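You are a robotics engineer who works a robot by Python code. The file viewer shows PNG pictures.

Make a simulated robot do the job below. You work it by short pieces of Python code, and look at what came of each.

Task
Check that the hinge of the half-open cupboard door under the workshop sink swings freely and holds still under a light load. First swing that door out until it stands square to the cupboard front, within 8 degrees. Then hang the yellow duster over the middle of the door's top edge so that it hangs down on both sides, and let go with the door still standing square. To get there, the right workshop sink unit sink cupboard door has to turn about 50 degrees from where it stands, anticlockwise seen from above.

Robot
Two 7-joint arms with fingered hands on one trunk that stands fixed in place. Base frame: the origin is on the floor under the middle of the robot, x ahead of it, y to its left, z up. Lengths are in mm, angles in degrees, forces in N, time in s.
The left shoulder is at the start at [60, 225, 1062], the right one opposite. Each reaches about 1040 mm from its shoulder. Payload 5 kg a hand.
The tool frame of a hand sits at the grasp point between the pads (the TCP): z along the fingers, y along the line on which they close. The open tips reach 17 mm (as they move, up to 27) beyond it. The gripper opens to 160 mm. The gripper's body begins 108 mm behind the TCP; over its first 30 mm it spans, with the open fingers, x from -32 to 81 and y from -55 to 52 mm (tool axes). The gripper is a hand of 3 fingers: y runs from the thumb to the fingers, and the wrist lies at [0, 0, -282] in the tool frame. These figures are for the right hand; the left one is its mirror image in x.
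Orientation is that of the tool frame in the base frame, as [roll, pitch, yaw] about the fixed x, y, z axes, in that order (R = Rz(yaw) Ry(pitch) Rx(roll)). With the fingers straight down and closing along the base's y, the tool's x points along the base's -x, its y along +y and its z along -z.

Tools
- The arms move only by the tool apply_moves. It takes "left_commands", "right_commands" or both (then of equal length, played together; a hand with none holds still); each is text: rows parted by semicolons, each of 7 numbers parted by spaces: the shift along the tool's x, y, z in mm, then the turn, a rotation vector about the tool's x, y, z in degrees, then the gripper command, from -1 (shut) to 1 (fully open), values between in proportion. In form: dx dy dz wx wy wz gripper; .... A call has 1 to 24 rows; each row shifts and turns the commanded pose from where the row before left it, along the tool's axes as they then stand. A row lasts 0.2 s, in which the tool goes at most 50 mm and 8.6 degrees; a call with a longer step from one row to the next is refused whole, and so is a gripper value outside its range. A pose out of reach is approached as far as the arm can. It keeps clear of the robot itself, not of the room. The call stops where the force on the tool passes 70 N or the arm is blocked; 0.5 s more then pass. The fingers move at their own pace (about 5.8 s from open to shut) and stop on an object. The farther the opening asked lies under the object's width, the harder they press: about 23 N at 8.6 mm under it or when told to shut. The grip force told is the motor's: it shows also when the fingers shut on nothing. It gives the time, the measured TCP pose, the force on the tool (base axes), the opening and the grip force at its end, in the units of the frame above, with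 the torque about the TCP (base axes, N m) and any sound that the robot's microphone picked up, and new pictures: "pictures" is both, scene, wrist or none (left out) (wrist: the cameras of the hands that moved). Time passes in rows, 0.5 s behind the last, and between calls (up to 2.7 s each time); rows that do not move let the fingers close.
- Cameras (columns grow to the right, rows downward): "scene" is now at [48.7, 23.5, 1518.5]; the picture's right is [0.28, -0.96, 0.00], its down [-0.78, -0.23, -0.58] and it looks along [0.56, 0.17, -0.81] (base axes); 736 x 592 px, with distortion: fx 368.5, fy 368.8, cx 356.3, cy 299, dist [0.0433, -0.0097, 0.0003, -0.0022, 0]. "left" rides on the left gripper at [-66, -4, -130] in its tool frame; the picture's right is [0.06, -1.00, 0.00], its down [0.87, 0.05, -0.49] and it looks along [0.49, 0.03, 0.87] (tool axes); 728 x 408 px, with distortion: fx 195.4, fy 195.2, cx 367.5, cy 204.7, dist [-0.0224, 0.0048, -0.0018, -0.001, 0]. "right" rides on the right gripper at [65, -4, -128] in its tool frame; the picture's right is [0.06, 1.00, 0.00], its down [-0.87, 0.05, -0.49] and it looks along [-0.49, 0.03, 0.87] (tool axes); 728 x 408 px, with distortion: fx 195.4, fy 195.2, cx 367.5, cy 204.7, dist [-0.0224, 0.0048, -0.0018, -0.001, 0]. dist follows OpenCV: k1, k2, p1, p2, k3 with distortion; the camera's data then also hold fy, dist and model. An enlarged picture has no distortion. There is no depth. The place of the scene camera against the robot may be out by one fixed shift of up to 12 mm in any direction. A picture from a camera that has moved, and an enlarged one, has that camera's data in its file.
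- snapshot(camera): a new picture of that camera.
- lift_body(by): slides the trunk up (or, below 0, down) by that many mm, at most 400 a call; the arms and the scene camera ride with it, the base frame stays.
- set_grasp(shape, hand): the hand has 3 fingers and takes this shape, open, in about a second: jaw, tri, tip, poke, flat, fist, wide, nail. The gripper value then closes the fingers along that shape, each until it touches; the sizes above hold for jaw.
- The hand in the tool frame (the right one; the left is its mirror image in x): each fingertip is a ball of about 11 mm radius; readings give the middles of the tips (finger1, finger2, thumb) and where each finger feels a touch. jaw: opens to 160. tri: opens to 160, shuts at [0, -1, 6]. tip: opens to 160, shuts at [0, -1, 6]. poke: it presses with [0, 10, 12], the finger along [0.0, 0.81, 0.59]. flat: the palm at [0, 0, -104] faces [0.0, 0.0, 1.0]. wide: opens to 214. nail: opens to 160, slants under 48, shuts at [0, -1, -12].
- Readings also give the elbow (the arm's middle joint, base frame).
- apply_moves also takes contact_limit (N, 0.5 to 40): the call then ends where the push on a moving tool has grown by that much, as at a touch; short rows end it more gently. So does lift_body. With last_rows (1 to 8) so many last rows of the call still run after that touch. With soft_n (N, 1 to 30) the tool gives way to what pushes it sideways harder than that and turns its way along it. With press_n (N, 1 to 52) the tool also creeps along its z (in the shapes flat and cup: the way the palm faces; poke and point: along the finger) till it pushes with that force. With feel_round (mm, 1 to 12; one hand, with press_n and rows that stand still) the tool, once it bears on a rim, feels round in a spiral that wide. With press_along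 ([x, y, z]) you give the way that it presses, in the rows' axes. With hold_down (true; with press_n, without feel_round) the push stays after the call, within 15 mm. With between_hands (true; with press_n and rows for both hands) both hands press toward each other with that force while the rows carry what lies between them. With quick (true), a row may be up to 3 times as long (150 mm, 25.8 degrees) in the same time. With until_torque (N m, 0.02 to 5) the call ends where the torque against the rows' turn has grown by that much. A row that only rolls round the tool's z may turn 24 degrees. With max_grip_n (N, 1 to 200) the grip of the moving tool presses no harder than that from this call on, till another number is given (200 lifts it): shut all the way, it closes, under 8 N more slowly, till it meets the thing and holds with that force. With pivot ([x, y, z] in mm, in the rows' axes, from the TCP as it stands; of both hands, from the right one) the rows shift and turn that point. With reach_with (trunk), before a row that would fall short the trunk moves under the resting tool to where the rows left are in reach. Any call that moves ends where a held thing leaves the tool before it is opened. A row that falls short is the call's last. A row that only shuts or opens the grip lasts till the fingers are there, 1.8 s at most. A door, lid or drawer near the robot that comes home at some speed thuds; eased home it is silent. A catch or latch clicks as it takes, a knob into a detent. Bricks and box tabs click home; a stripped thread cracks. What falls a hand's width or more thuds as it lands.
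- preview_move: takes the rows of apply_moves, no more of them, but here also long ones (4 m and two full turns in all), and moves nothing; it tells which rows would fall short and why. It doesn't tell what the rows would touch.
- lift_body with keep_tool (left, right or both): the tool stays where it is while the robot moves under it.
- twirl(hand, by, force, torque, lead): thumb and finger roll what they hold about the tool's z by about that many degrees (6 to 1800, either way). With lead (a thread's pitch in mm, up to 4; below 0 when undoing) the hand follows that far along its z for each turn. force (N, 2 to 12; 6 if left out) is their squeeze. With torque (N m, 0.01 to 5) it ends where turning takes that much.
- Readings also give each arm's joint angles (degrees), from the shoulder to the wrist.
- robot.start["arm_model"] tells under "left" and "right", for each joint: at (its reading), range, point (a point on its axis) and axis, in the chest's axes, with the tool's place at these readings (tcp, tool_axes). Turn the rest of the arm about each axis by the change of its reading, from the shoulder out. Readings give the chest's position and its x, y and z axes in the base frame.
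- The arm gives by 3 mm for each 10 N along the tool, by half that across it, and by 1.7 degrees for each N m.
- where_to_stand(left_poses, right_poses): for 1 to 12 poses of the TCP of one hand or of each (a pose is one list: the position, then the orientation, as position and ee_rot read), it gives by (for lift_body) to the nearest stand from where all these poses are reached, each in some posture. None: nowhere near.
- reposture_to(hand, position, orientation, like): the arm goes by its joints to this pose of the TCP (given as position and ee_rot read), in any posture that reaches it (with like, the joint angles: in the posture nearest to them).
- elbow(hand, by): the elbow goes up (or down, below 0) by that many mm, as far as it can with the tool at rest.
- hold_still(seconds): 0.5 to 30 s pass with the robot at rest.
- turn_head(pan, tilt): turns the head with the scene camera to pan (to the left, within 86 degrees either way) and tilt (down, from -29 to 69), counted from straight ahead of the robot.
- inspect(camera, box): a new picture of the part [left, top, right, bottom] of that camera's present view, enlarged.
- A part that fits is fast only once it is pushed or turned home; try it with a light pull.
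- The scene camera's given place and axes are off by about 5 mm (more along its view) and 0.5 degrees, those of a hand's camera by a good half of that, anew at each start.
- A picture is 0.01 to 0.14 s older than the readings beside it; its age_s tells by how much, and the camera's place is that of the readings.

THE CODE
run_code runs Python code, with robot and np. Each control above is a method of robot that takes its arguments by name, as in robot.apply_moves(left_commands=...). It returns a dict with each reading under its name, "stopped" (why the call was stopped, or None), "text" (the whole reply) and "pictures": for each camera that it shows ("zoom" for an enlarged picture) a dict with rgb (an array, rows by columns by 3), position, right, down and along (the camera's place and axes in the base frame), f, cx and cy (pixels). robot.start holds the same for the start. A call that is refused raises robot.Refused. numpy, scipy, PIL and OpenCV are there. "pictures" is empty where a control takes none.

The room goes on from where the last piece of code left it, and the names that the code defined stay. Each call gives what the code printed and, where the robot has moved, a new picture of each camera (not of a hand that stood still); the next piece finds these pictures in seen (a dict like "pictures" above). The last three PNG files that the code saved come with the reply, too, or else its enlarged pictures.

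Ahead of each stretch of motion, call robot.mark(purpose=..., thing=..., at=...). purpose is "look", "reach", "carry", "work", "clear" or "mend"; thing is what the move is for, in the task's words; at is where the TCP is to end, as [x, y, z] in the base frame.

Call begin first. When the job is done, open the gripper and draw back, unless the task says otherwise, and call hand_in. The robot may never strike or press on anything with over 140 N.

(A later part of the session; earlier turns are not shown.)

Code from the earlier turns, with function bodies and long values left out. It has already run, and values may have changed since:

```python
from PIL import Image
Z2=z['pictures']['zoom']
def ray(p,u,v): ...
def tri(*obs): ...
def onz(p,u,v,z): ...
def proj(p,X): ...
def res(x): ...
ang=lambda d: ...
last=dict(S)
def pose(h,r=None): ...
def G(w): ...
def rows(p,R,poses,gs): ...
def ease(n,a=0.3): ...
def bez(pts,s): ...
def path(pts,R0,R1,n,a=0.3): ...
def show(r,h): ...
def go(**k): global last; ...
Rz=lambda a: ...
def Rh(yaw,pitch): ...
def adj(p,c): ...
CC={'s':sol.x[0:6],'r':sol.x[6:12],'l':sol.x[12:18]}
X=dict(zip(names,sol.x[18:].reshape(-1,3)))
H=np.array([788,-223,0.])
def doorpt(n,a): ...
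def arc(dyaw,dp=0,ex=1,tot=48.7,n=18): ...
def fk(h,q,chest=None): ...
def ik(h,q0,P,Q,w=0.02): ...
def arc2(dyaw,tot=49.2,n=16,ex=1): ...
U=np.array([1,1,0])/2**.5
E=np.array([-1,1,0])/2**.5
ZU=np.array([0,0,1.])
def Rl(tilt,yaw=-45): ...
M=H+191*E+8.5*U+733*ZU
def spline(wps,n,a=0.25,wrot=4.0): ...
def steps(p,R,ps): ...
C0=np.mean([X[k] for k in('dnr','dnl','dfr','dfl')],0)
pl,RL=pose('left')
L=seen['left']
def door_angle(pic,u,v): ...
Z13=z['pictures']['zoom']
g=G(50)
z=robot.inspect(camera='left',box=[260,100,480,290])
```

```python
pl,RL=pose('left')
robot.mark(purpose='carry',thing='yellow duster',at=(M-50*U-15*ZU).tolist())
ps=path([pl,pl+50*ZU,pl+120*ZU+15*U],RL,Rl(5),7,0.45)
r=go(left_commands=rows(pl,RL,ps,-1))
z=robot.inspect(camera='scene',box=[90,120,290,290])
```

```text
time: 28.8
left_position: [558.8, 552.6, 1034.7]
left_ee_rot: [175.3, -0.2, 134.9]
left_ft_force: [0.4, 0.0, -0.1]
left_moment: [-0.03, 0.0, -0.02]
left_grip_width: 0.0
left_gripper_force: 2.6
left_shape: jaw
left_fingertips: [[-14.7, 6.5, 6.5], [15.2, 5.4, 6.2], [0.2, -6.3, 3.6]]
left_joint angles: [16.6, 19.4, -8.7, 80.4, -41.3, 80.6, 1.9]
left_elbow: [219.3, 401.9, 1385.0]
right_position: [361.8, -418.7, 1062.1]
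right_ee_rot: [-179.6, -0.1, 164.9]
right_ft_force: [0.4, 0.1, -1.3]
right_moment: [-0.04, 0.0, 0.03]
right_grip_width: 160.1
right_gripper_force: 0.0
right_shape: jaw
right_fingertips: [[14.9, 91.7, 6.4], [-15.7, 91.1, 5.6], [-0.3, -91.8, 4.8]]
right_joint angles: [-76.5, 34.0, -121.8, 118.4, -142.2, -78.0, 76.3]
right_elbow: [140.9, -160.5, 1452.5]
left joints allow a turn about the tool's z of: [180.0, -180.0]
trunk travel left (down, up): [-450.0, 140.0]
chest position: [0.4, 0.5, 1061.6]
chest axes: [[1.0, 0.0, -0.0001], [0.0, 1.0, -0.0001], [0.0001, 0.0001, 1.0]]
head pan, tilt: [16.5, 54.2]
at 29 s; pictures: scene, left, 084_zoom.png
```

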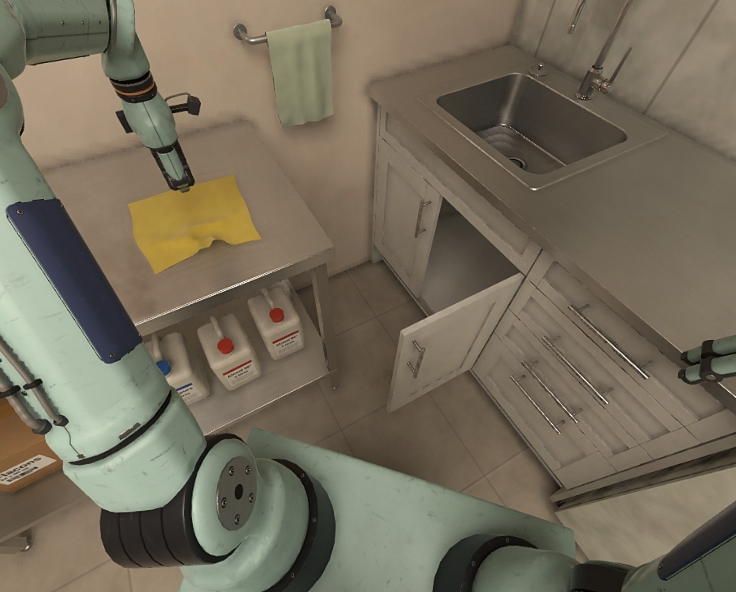

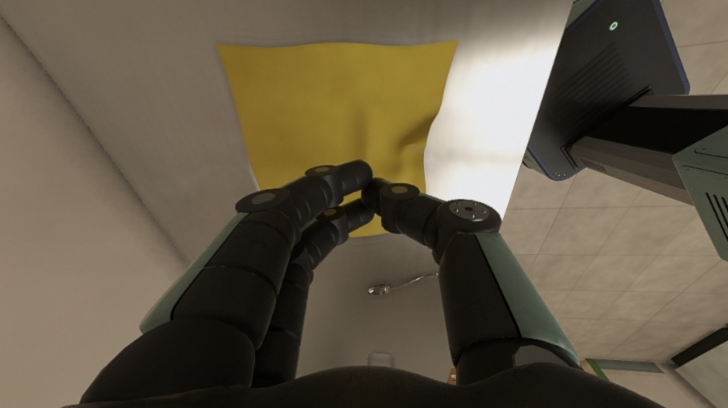

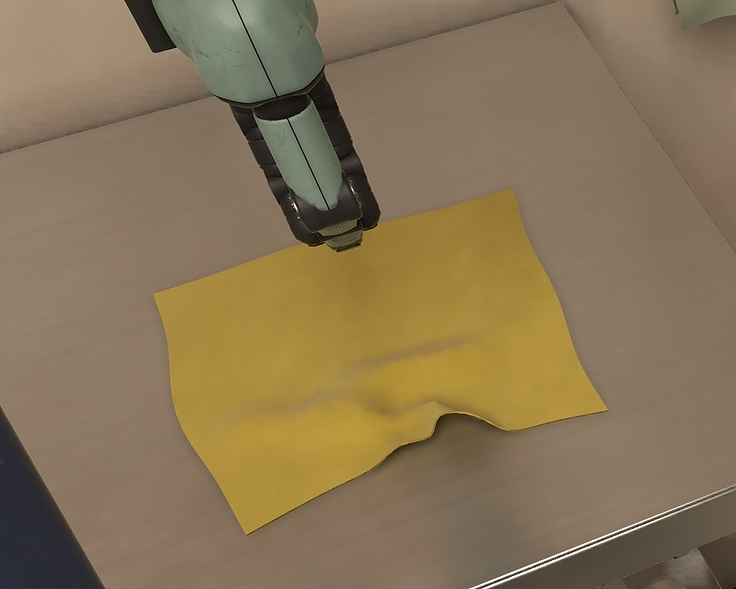

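```python
Z15=z['pictures']['zoom']
z=robot.inspect(camera='scene',box=[165,205,255,275]);Z16=z['pictures']['zoom']
z=robot.inspect(camera='left',box=[320,70,480,210]);Z17=z['pictures']['zoom']
for n,(u,v) in dict(fl=(154,293),fr=(513,187),nr=(607,410),nl=(247,534)).items():
    x=onz(adj(Z15,CC['s']),u,v,901);print(n,x,round((x-C0)@U),round((x-C0)@E))
L=seen['left']
for n,(u,v) in dict(fr=(218,44),nr=(458,41)).items():
    x=onz(adj(L,CC['l']),u,v,901);print(n,x,round((x-C0)@U),round((x-C0)@E))
```

```text
fl [587.5 775.2 901. ] 115 136
fr [770.2 585.7 901. ] 110 -127
nr [572.6 413.9 901. ] -151 -109
nl [413.3 581.  901. ] -145 122
fr [767.5 582.6 901. ] 106 -127
nr [572.2 413.7 901. ] -151 -108
at 29 s; pictures: 086_zoom.png, 087_zoom.png
```

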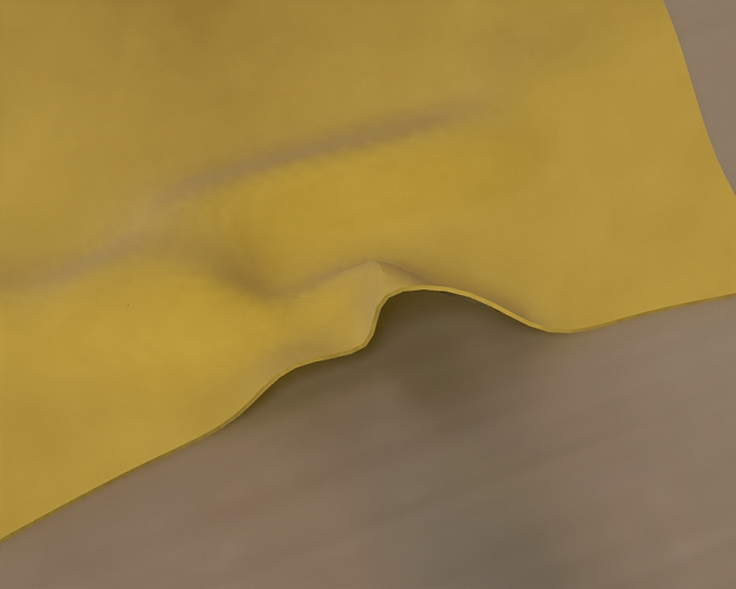

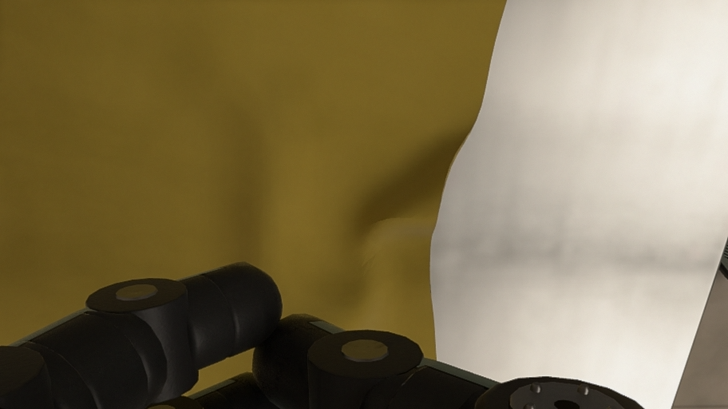

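```python
poly=np.array([(506,0),(492,50),(483,95),(474,122),(462,145),(450,168),(442,195),(437,225),(431,243),(431,285),(436,350)],float)
A=adj(Z16,CC['s']);B=adj(Z17,CC['l'])
for u,v in[(735,295),(650,313),(570,332),(530,323),(480,299),(440,289),(410,289),(385,300),(375,325),(363,347),(300,365),(270,384),(230,420),(120,475)]:
    best=None
    for zz in np.arange(890,960,0.5):
        x=onz(A,u,v,zz);a,b=proj(B,x);e=abs(a-np.interp(b,poly[:,1],poly[:,0]))
        if best is None or e<best[0]:best=(e,x,(a,b))
    x=best[1];print((u,v),'u %.0f e %.0f z %.0f'%((x-C0)@U,(x-C0)@E,x[2]),np.round(best[2]))
print('table edge u',(X['tc']-C0)@U,'e',(X['tc']-C0)@E)
```

```text
(735, 295) u -145 e -95 z 898 [506. -34.]
(650, 313) u -143 e -72 z 900 [494.  41.]
(570, 332) u -140 e -50 z 901 [479. 106.]
(530, 323) u -136 e -41 z 906 [470. 131.]
(480, 299) u -130 e -32 z 914 [454. 161.]
(440, 289) u -126 e -23 z 918 [445. 186.]
(410, 289) u -124 e -16 z 920 [440. 205.]
(385, 300) u -124 e -9 z 919 [437. 223.]
(375, 325) u -125 e -4 z 912 [435. 231.]
(363, 347) u -125 e 1 z 907 [433. 240.]
(300, 365) u -125 e 18 z 908 [431. 278.]
(270, 384) u -126 e 27 z 907 [432. 296.]
(230, 420) u -129 e 40 z 902 [433. 318.]
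(120, 475) u -133 e 71 z 900 [436. 373.]
table edge u -249.2335693850103 e -246.9296710190312
at 29 s; pictures: none, as the robot has not moved
```

```python
pl,RL=pose('left')
def tool_pt(u,v,x):
    o,d=ray(seen['left'],u,v);o=RL.inv().apply(o-pl);d=RL.inv().apply(d);return o+d*(x-o[0])/d[0]
print('shut: thumb',tool_pt(400,190,-11),tool_pt(469,209,-13),'finger',tool_pt(319,171,-26),tool_pt(262,199,-28))
print('50: thumb',tool_pt(443,188,-11),tool_pt(521,215,-13),'finger',tool_pt(276,175,-26),tool_pt(214,206,-28),'tip',tool_pt(418,191,0),tool_pt(315,178,-15))
```

```text
shut: thumb [-11.  -22.4 -15. ] [-13.  -53.  -46.1] finger [-26.   29.1 -11.6] [-28.   46.5 -52. ]
50: thumb [-11.  -50.2 -15.6] [-13.  -74.2 -54. ] finger [-26.   56.1 -14.4] [-28.   66.3 -56.4] tip [  0.  -39.2   4.4] [-15.   37.9   5.4]
at 29 s; pictures: none, as the robot has not moved
```

```python
def cpt(u,e,z):
    x=C0+u*U+e*E;x[2]=z;return x
R30=Rl(30);TH=np.array([0.2,-31.6,4.4])
def tcp_for_thumb(u,e,z,Rq=R30,th=TH): return cpt(u,e,z)-Rq.apply(th)
a=tcp_for_thumb(-143,-19,912)
ps=path([pl,a+60*ZU-8*U,a-6*U+10*ZU,a],RL,R30,10,0.35)
ps+=[(tcp_for_thumb(u,-19+(u+143)*0.06,911.8),R30) for u in(-139,-133,-126,-119,-112,-107,-104)]
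cmd=rows(pl,RL,ps,G(40))
pv=robot.preview_move(left_commands=cmd)['text'];print(pv)
if 'every row is in reach' in pv:
    robot.mark(purpose='mend',thing='yellow duster',at=ps[-1][0].tolist())
    r=go(left_commands=cmd)
    z=robot.inspect(camera='left',box=[260,100,480,290])
    z=robot.inspect(camera='scene',box=[150,185,280,285])
```

```text
every row is in reach
left fingertips at the last pose, as now bent (base frame): [[575.0, 524.0, 931.0], [554.0, 545.0, 931.0], [556.0, 525.0, 925.0]]
time: 32.8
left_position: [558.6, 528.5, 933.4]
left_ee_rot: [150.2, 0.0, 135.0]
left_ft_force: [-0.7, -0.5, 3.3]
left_moment: [-0.04, 0.07, 0.02]
left_grip_width: 39.1
left_gripper_force: 0.0
left_shape: jaw
left_fingertips: [[-14.7, 31.3, 7.1], [14.3, 31.3, 5.5], [-0.1, -31.0, 5.3]]
left_touch: [-, -, [0.5, -34.8, 18.9]]
left_joint angles: [7.4, 14.4, -15.6, 116.8, -73.1, 29.9, 67.3]
left_elbow: [193.8, 381.9, 1410.8]
right_position: [361.5, -418.9, 1062.0]
right_ee_rot: [-179.8, 0.0, 164.9]
right_ft_force: [0.3, -0.7, 0.8]
right_moment: [0.0, 0.03, 0.03]
right_grip_width: 160.1
right_gripper_force: 0.0
right_shape: jaw
right_fingertips: [[14.9, 91.7, 6.4], [-15.7, 91.1, 5.6], [-0.3, -91.8, 4.8]]
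right_joint angles: [-76.5, 34.0, -121.8, 118.4, -142.2, -78.0, 76.3]
right_elbow: [140.9, -160.5, 1452.5]
left joints allow a turn about the tool's z of: [240.0, -230.0]
trunk travel left (down, up): [-450.0, 140.0]
chest position: [0.1, 0.3, 1061.6]
chest axes: [[1.0, 0.0, 0.0002], [0.0, 1.0, 0.0002], [-0.0002, -0.0002, 1.0]]
head pan, tilt: [16.5, 54.2]
at 33 s; pictures: scene, left, 090_zoom.png, 091_zoom.png
```

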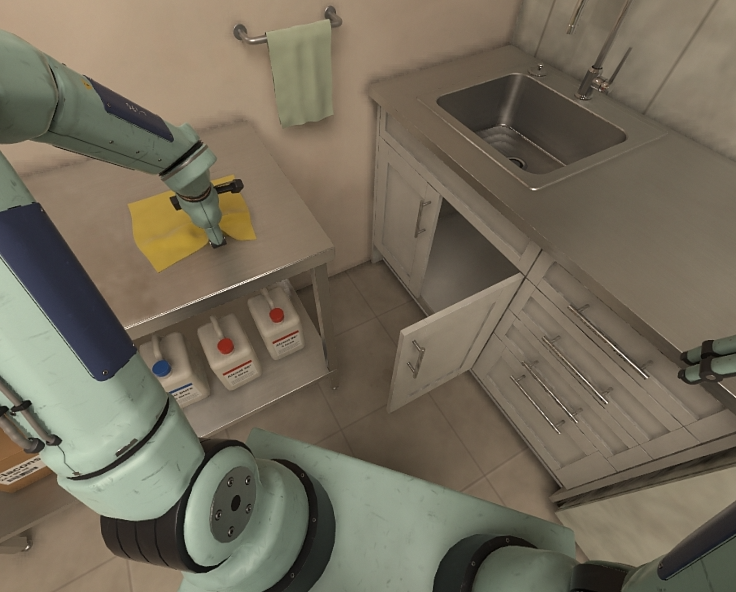

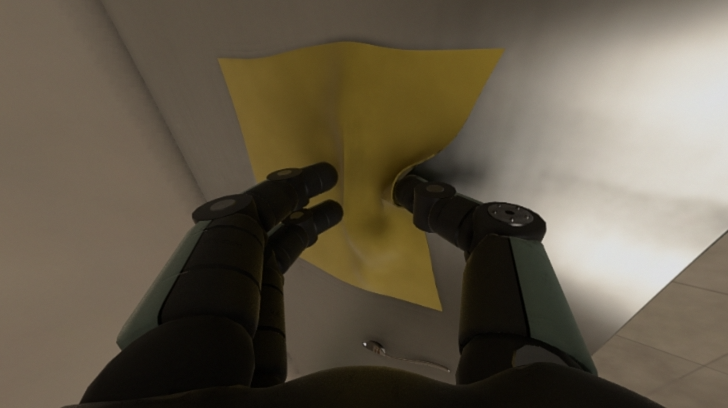

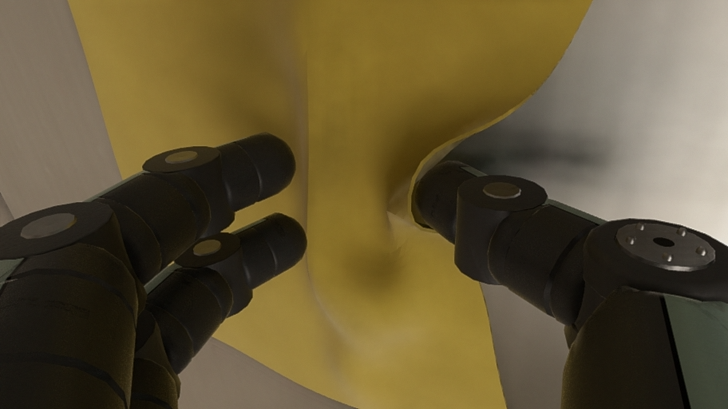

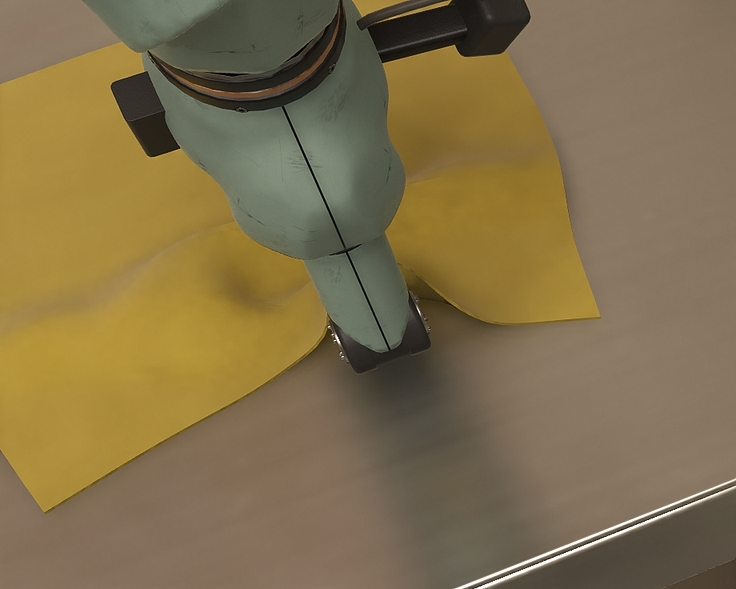

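```python
Z18=z['pictures']['zoom']
pl,RL=pose('left')
z=robot.inspect(camera='left',box=[300,130,460,270]);Z19=z['pictures']['zoom']
z=robot.inspect(camera='left',box=[200,20,520,200]);Z20=z['pictures']['zoom']
def enh(p,name,gain=2.2,g=0.8):
    a=np.clip((p['rgb']/255.*gain),0,1)**g;Image.fromarray((a*255).astype('uint8')).resize((a.shape[1]*3//2,a.shape[0]*3//2),Image.LANCZOS).save(name)
enh(Z19,'a.png');enh(Z20,'b.png',1.8)
ue=lambda x:(round((x-C0)@U),round((x-C0)@E),round(x[2]))
L=adj(seen['left'],CC['l'])
print([ue(onz(L,u,v,901)) for u,v in[(218,58),(254,178),(503,49),(442,311)]])
for zz in(910,920,930):print(zz,ue(onz(L,343,190,zz)),ue(onz(adj(Z18,CC['s']),440,172,zz)),ue(onz(adj(Z18,CC['s']),220,226,zz)))
print([ue(pl+RL.apply(t)) for t in last['left_fingertips']],ue(L['position']))
```

```text
[(108, -127, 901), (122, 7, 901), (-145, -99, 901), (-142, 117, 901)]
910 (-40, -7, 910) (-43, -67, 910) (-32, 22, 910)
920 (-48, -13, 920) (-56, -66, 920) (-44, 21, 920)
930 (-57, -19, 930) (-68, -65, 930) (-57, 21, 930)
[(-49, -32, 943), (-50, -3, 944), (-104, -18, 913)] (-146, -82, 1039)
at 33 s; pictures: a.png, b.png
```

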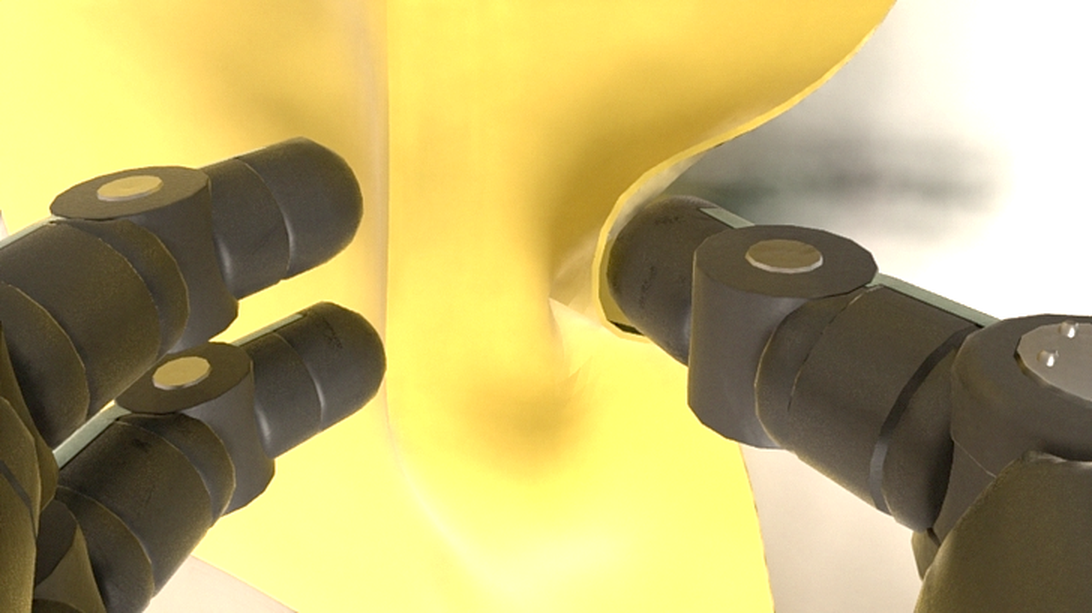

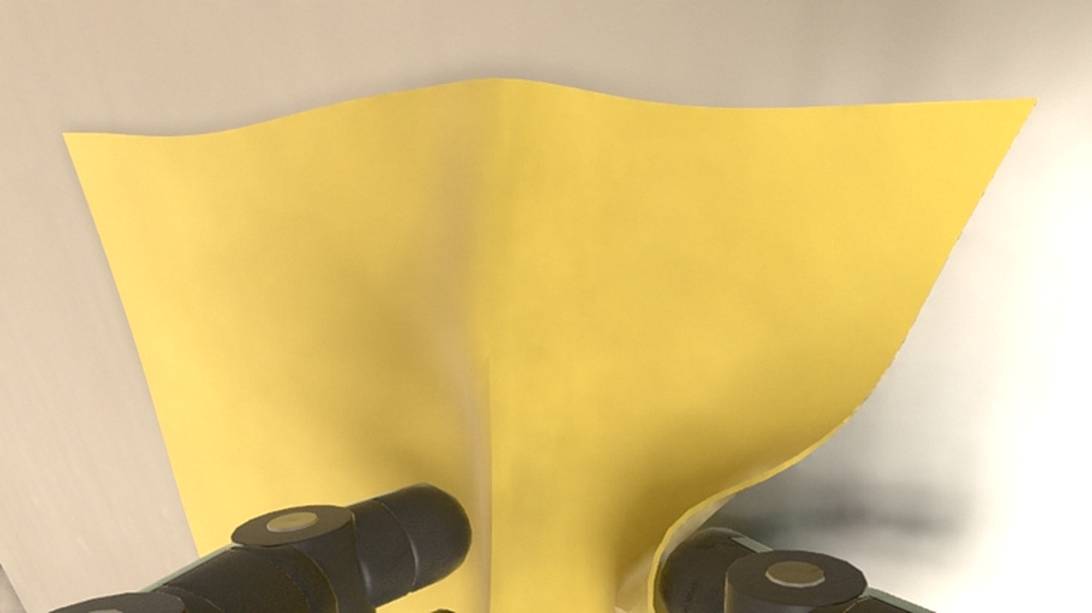

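```python
ps=[];gs=[]
for t in ease(8,0.3):
    w=39-9*t;Q=Rl(30-27*t)
    ps.append((tcp_for_thumb(-104,-17.5,913.0+0.5*t,Q,np.array([0,-(w/2+11.5),5.0])),Q));gs.append(G(w))
r=go(left_commands=rows(pl,RL,ps,gs))
z=robot.inspect(camera='left',box=[280,110,480,280]);enh(z['pictures']['zoom'],'a.png',1.6)
```

```text
time: 34.9
left_position: [560.2, 530.3, 919.6]
left_ee_rot: [177.0, 0.3, 135.1]
left_ft_force: [-0.5, 0.3, 2.0]
left_moment: [-0.04, 0.03, 0.0]
left_grip_width: 26.6
left_gripper_force: 1.2
left_shape: jaw
left_fingertips: [[-15.0, 21.8, 6.2], [15.1, 22.6, 6.2], [-0.2, -23.7, 3.8]]
left_touch: [-, -, [4.8, -26.7, 17.7]]
left_joint angles: [23.0, 24.8, -3.0, 90.6, -38.9, 63.9, 12.9]
left_elbow: [246.4, 420.6, 1361.4]
right_position: [361.8, -418.5, 1062.1]
right_ee_rot: [-179.7, -0.1, 164.8]
right_ft_force: [-0.4, -0.3, 0.0]
right_moment: [-0.01, 0.03, 0.0]
right_grip_width: 160.1
right_gripper_force: 0.0
right_shape: jaw
right_fingertips: [[14.9, 91.7, 6.4], [-15.7, 91.1, 5.6], [-0.3, -91.8, 4.8]]
right_joint angles: [-76.5, 34.0, -121.8, 118.4, -142.2, -78.0, 76.3]
right_elbow: [140.9, -160.5, 1452.5]
left joints allow a turn about the tool's z of: [190.0, -280.0]
trunk travel left (down, up): [-450.0, 140.0]
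chest position: [0.5, 0.6, 1061.6]
chest axes: [[1.0, 0.0, -0.0002], [0.0, 1.0, -0.0002], [0.0002, 0.0002, 1.0]]
head pan, tilt: [16.5, 54.2]
at 35 s; pictures: scene, left, a.png
```

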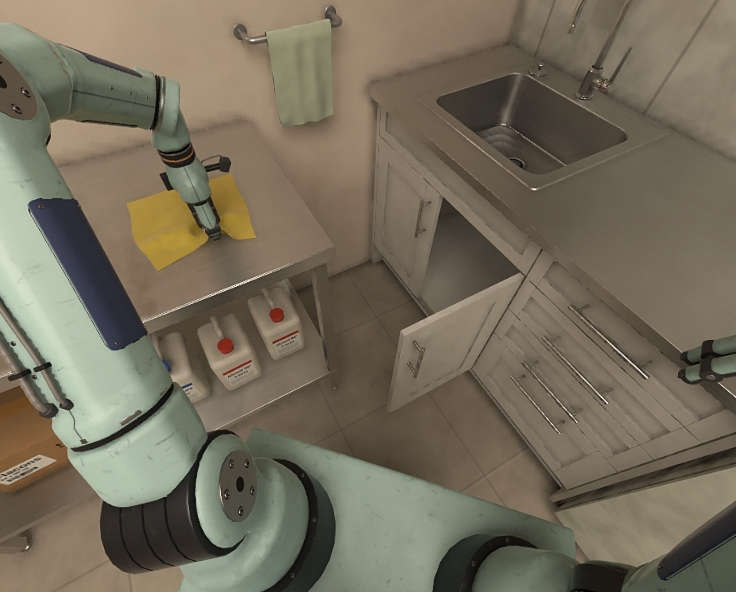

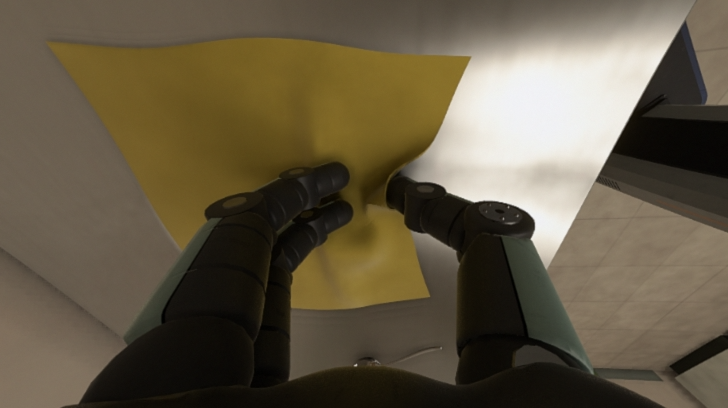

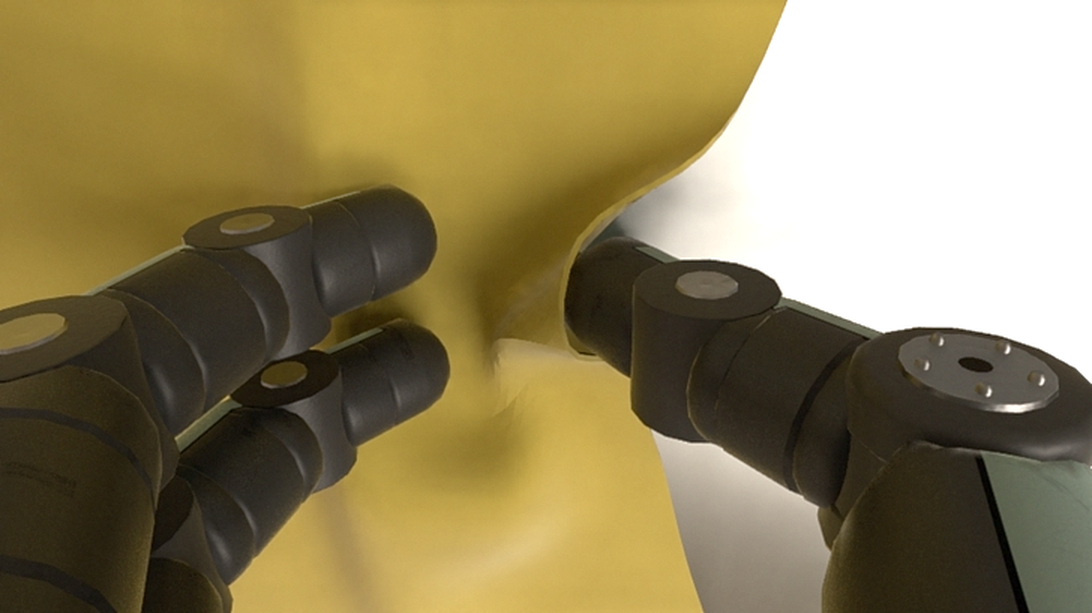

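```python
r=go(left_commands='0 0 0 0 0 0 -1; 0 0 0 0 0 0 -1; 0 0 0 0 0 0 -1',press_n=2.5)
z=robot.inspect(camera='left',box=[300,130,450,260]);enh(z['pictures']['zoom'],'a.png',1.6)
z=robot.inspect(camera='scene',box=[165,190,265,270]);enh(z['pictures']['zoom'],'b.png',1.2)
```

```text
time: 36.8
left_position: [561.4, 529.9, 918.5]
left_ee_rot: [176.8, 0.2, 135.2]
left_ft_force: [-0.1, -0.6, 2.6]
left_mean force: [-0.35, 0.26, 2.1]
left_moment: [0.02, 0.02, 0.0]
left_grip_width: 7.0
left_gripper_force: 22.7
left_shape: jaw
left_fingertips: [[-14.7, 9.9, 5.0], [15.1, 11.6, 5.5], [0.3, -9.4, 2.7]]
left_joint angles: [23.0, 25.0, -3.1, 90.7, -38.9, 63.5, 13.1]
left_elbow: [247.2, 421.7, 1359.8]
right_position: [361.6, -418.8, 1062.1]
right_ee_rot: [-179.7, -0.1, 164.8]
right_ft_force: [0.5, 0.5, -0.7]
right_mean force: [0.2, -0.01, 0.12]
right_moment: [0.01, 0.01, -0.04]
right_grip_width: 160.1
right_gripper_force: 0.0
right_shape: jaw
right_fingertips: [[14.9, 91.7, 6.4], [-15.7, 91.1, 5.6], [-0.3, -91.8, 4.8]]
right_joint angles: [-76.5, 34.0, -121.8, 118.4, -142.2, -78.0, 76.3]
right_elbow: [140.0, -162.0, 1451.6]
left joints allow a turn about the tool's z of: [190.0, -280.0]
trunk travel left (down, up): [-450.0, 140.0]
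chest position: [0.2, 0.4, 1061.6]
chest axes: [[1.0, 0.0, 0.0001], [0.0, 1.0, 0.0], [-0.0001, 0.0, 1.0]]
head pan, tilt: [16.5, 54.2]
at 37 s; pictures: scene, left, a.png, b.png
```

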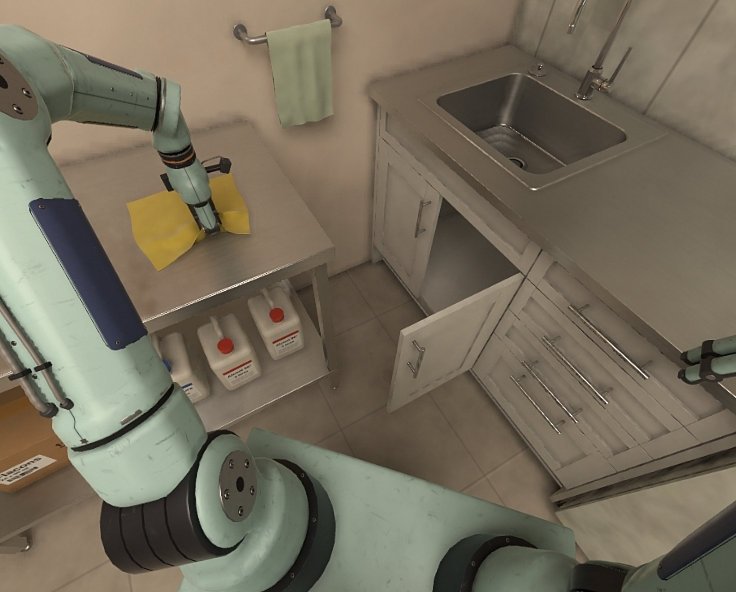

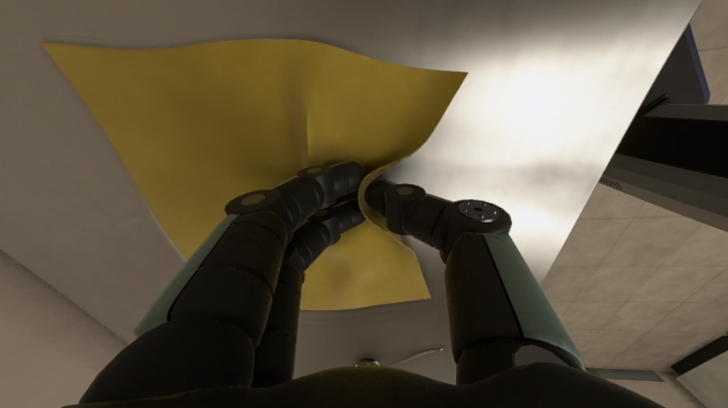

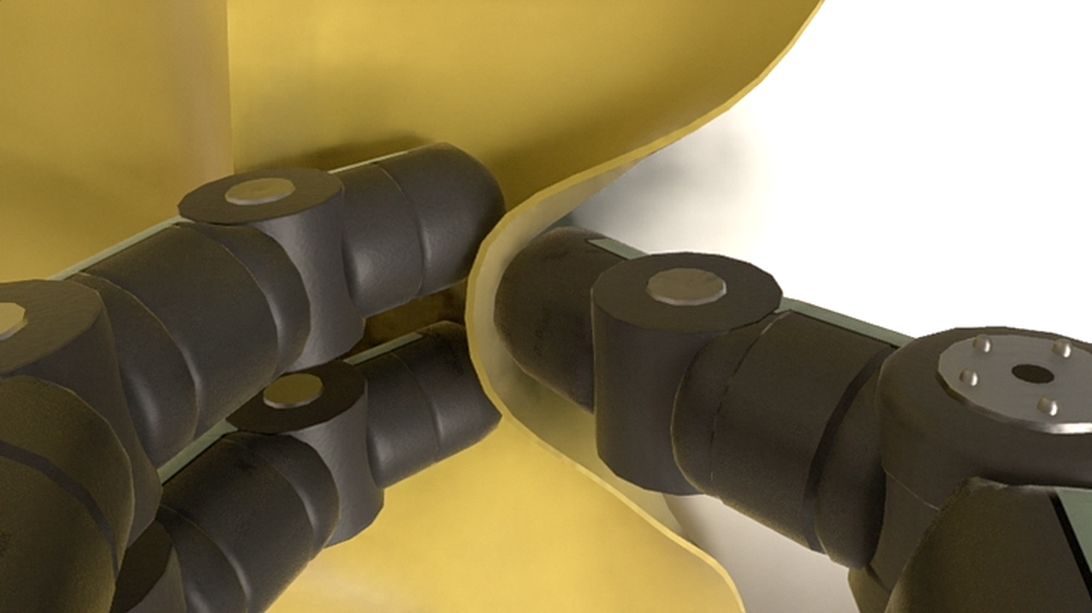

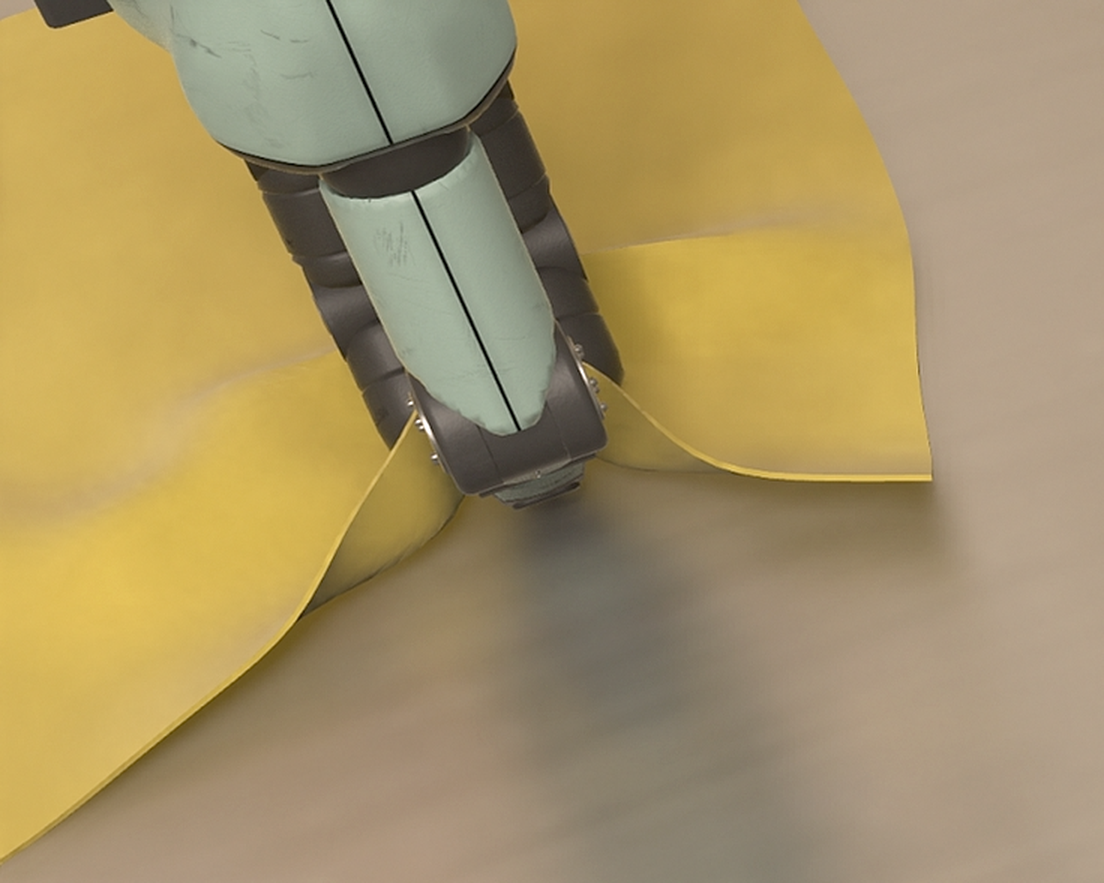

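```python
pl,RL=pose('left')
top=cpt(-70,-70,1175)
ps=path([pl,pl+100*ZU+25*U,cpt(-35,-20,1160),top],RL,Rl(10),15,0.35)
cmd=rows(pl,RL,ps,-1)
pv=robot.preview_move(left_commands=cmd)['text'];print(pv,steps(pl,RL,ps))
if 'every row is in reach' in pv:
    robot.mark(purpose='carry',thing='yellow duster',at=(M-70*U-40*ZU).tolist())
    r=go(left_commands=cmd)
    z=robot.inspect(camera='scene',box=[80,50,330,280]);Z21=z['pictures']['zoom']
```

```text
every row is in reach
left fingertips at the last pose, as now bent (base frame): [[620.0, 495.0, 1170.0], [600.0, 518.0, 1170.0], [596.0, 492.0, 1170.0]] (np.float64(28.416296064845984), np.float64(0.6971512527517562))
time: 40.2
left_position: [601.4, 498.7, 1173.1]
left_ee_rot: [170.0, -0.1, 134.9]
left_ft_force: [-0.2, -0.1, 0.0]
left_moment: [0.0, 0.02, 0.01]
left_grip_width: 6.1
left_gripper_force: 22.8
left_shape: jaw
left_fingertips: [[-15.0, 9.0, 5.1], [15.1, 11.6, 5.5], [0.3, -9.4, 2.7]]
left_joint angles: [7.3, 19.2, -4.4, 64.0, -55.0, 101.3, 0.9]
left_elbow: [227.2, 373.7, 1396.2]
right_position: [361.8, -418.7, 1062.1]
right_ee_rot: [-179.6, -0.1, 164.8]
right_ft_force: [0.7, 0.0, -0.7]
right_moment: [-0.01, 0.03, 0.03]
right_grip_width: 160.1
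right_gripper_force: 0.1
right_shape: jaw
right_fingertips: [[14.9, 91.7, 6.4], [-15.7, 91.1, 5.6], [-0.3, -91.8, 4.8]]
right_joint angles: [-76.5, 34.0, -121.8, 118.4, -142.2, -78.0, 76.3]
right_elbow: [140.0, -162.0, 1451.6]
left joints allow a turn about the tool's z of: [170.0, -180.0]
trunk travel left (down, up): [-450.0, 140.0]
chest position: [0.4, 0.5, 1061.6]
chest axes: [[1.0, 0.0, -0.0001], [0.0, 1.0, -0.0001], [0.0001, 0.0001, 1.0]]
head pan, tilt: [16.5, 54.2]
at 40 s; pictures: scene, left, 104_zoom.png
```

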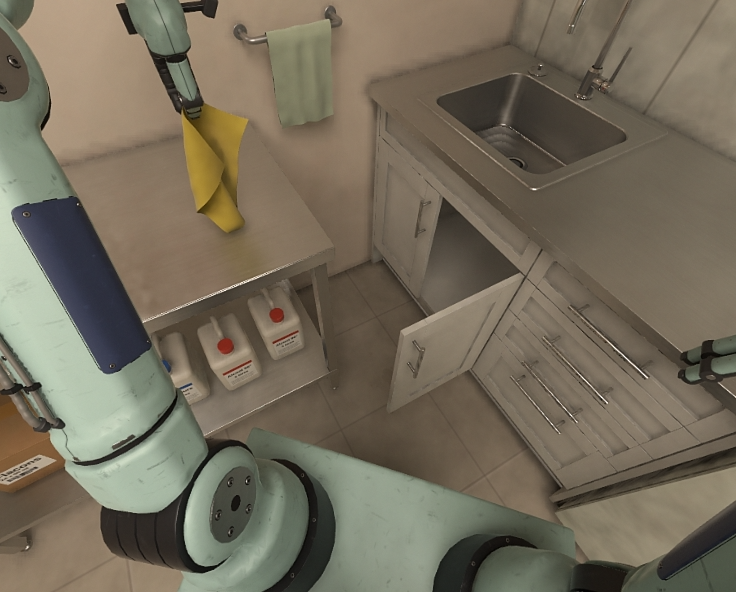

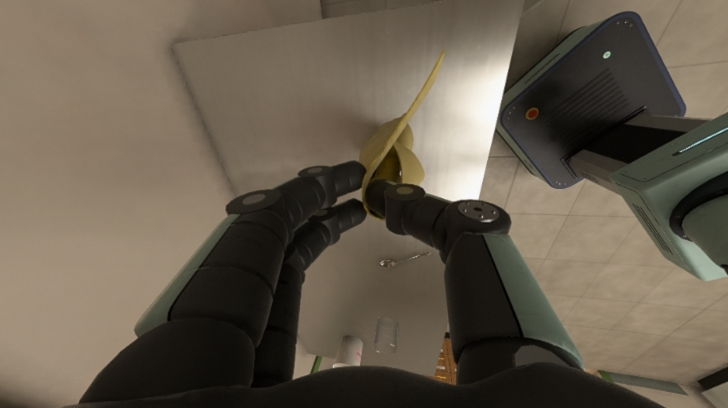

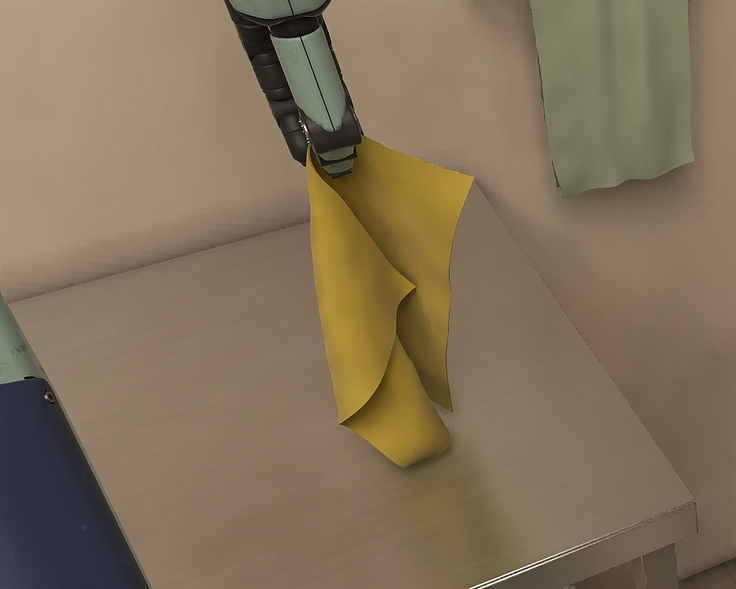

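```python
pl,RL=pose('left')
M=H+Rz(0.4).apply(191*E+8.5*U)+733*ZU
def dpt(u,e,z): return M+u*U+e*E+z*ZU
de=lambda x:(round((x-M)@U),round((x-M)@E),round(x[2]-M[2]))
tgt=dpt(75,0,190)
wps=[(pl,RL),([635,330,1182],Rl(10)),([675,150,1150],Rl(10)),([703,15,1050],Rl(10)),(tgt,Rl(10))]
ps=spline(wps,24,0.3)
cmd=rows(pl,RL,ps,-1)
pv=robot.preview_move(left_commands=cmd)['text'];print(pv,steps(pl,RL,ps))
more=[(dpt(50,0,125),Rl(12)),(dpt(0,0,110),Rl(20)),(dpt(-70,0,85),Rl(35)),(dpt(-105,0,20),Rl(50)),(dpt(-95,0,-40),Rl(60)),(dpt(-140,0,-30),Rl(60))]
print(robot.preview_move(left_commands=rows(pl,RL,ps[1::2]+more,-1))['text'])
if 'every row is in reach' in pv:
    r=go(left_commands=cmd)
    z=robot.inspect(camera='scene',box=[350,170,570,390]);Z22=z['pictures']['zoom']
    z=robot.inspect(camera='right',box=[420,110,680,330]);Z23=z['pictures']['zoom']
```

```text
every row is in reach
left fingertips at the last pose, as now bent (base frame): [[730.0, -34.0, 920.0], [711.0, -11.0, 920.0], [706.0, -36.0, 920.0]] (np.float64(40.941573019686544), np.float64(0.02661737048218275))
every row is in reach
left fingertips at the last pose, as now bent (base frame): [[578.0, -186.0, 708.0], [557.0, -164.0, 711.0], [559.0, -184.0, 694.0]]
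time: 48.3
left_position: [711.5, -28.4, 923.2]
left_ee_rot: [170.0, -0.1, 134.9]
left_ft_force: [-0.3, -0.5, -1.1]
left_moment: [0.01, 0.0, 0.01]
left_grip_width: 5.9
left_gripper_force: 22.7
left_shape: jaw
left_fingertips: [[-15.0, 9.0, 5.1], [15.1, 11.6, 5.5], [0.3, -9.4, 2.7]]
left_joint angles: [-23.9, 60.0, 7.5, 59.1, -60.5, 85.4, 61.7]
left_elbow: [391.4, 137.0, 1272.1]
right_position: [361.8, -418.8, 1062.0]
right_ee_rot: [-179.7, -0.1, 164.9]
right_ft_force: [0.6, 0.5, 0.4]
right_moment: [0.02, 0.02, 0.02]
right_grip_width: 160.1
right_gripper_force: 0.1
right_shape: jaw
right_fingertips: [[14.9, 91.7, 6.4], [-15.7, 91.1, 5.6], [-0.3, -91.8, 4.8]]
right_joint angles: [-76.5, 34.0, -121.8, 118.4, -142.2, -78.0, 76.3]
right_elbow: [140.0, -162.0, 1451.6]
left joints allow a turn about the tool's z of: [230.0, -190.0]
trunk travel left (down, up): [-450.0, 140.0]
chest position: [0.4, 0.4, 1061.7]
chest axes: [[1.0, 0.0, -0.0001], [0.0, 1.0, 0.0], [0.0001, 0.0, 1.0]]
head pan, tilt: [16.5, 54.2]
at 49 s; pictures: scene, left, 109_zoom.png, 110_zoom.png
```

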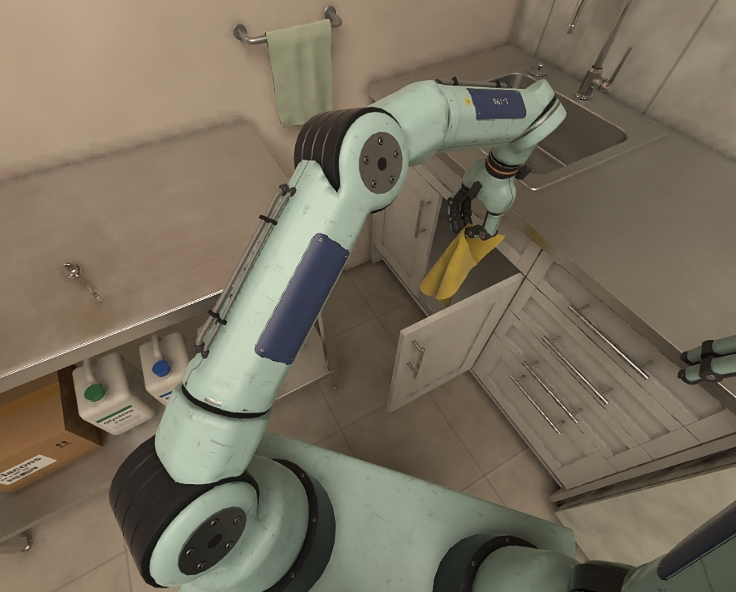

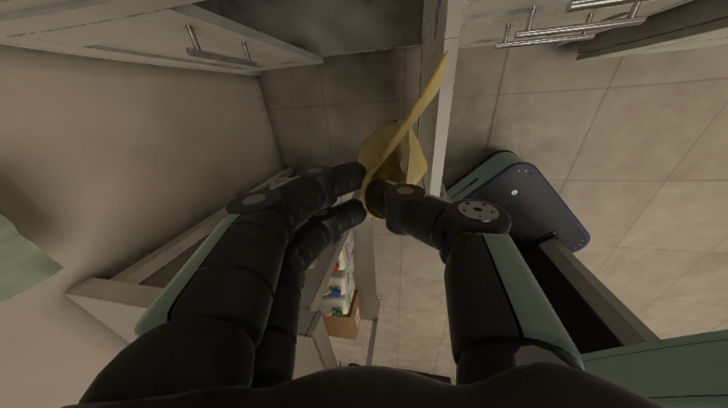

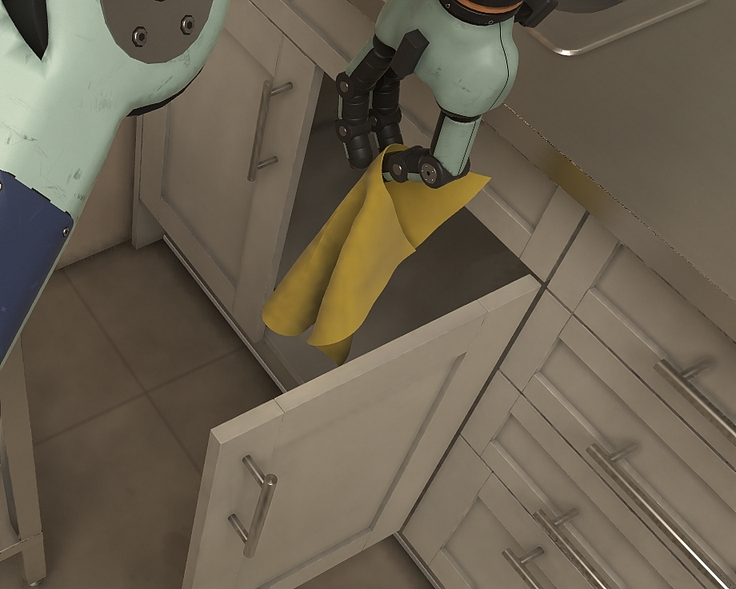

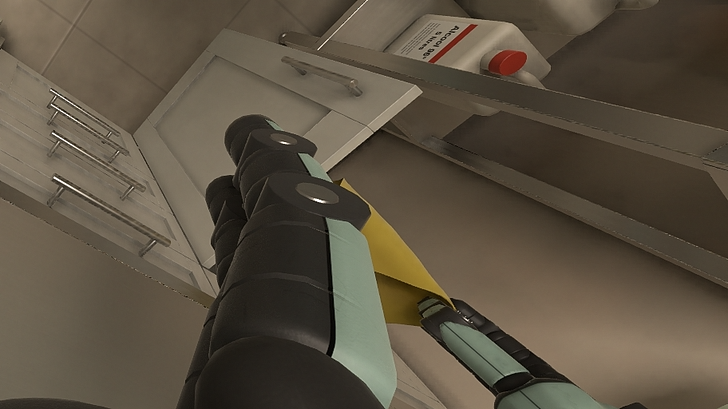

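```python
z=robot.inspect(camera='left',box=[310,30,490,240]);Z24=z['pictures']['zoom'];enh(Z24,'a.png',1.8)
z=robot.inspect(camera='scene',box=[405,210,525,315]);Z25=z['pictures']['zoom'];enh(Z25,'b.png',1.3)
```

```text
at 50 s; pictures: a.png, b.png
```

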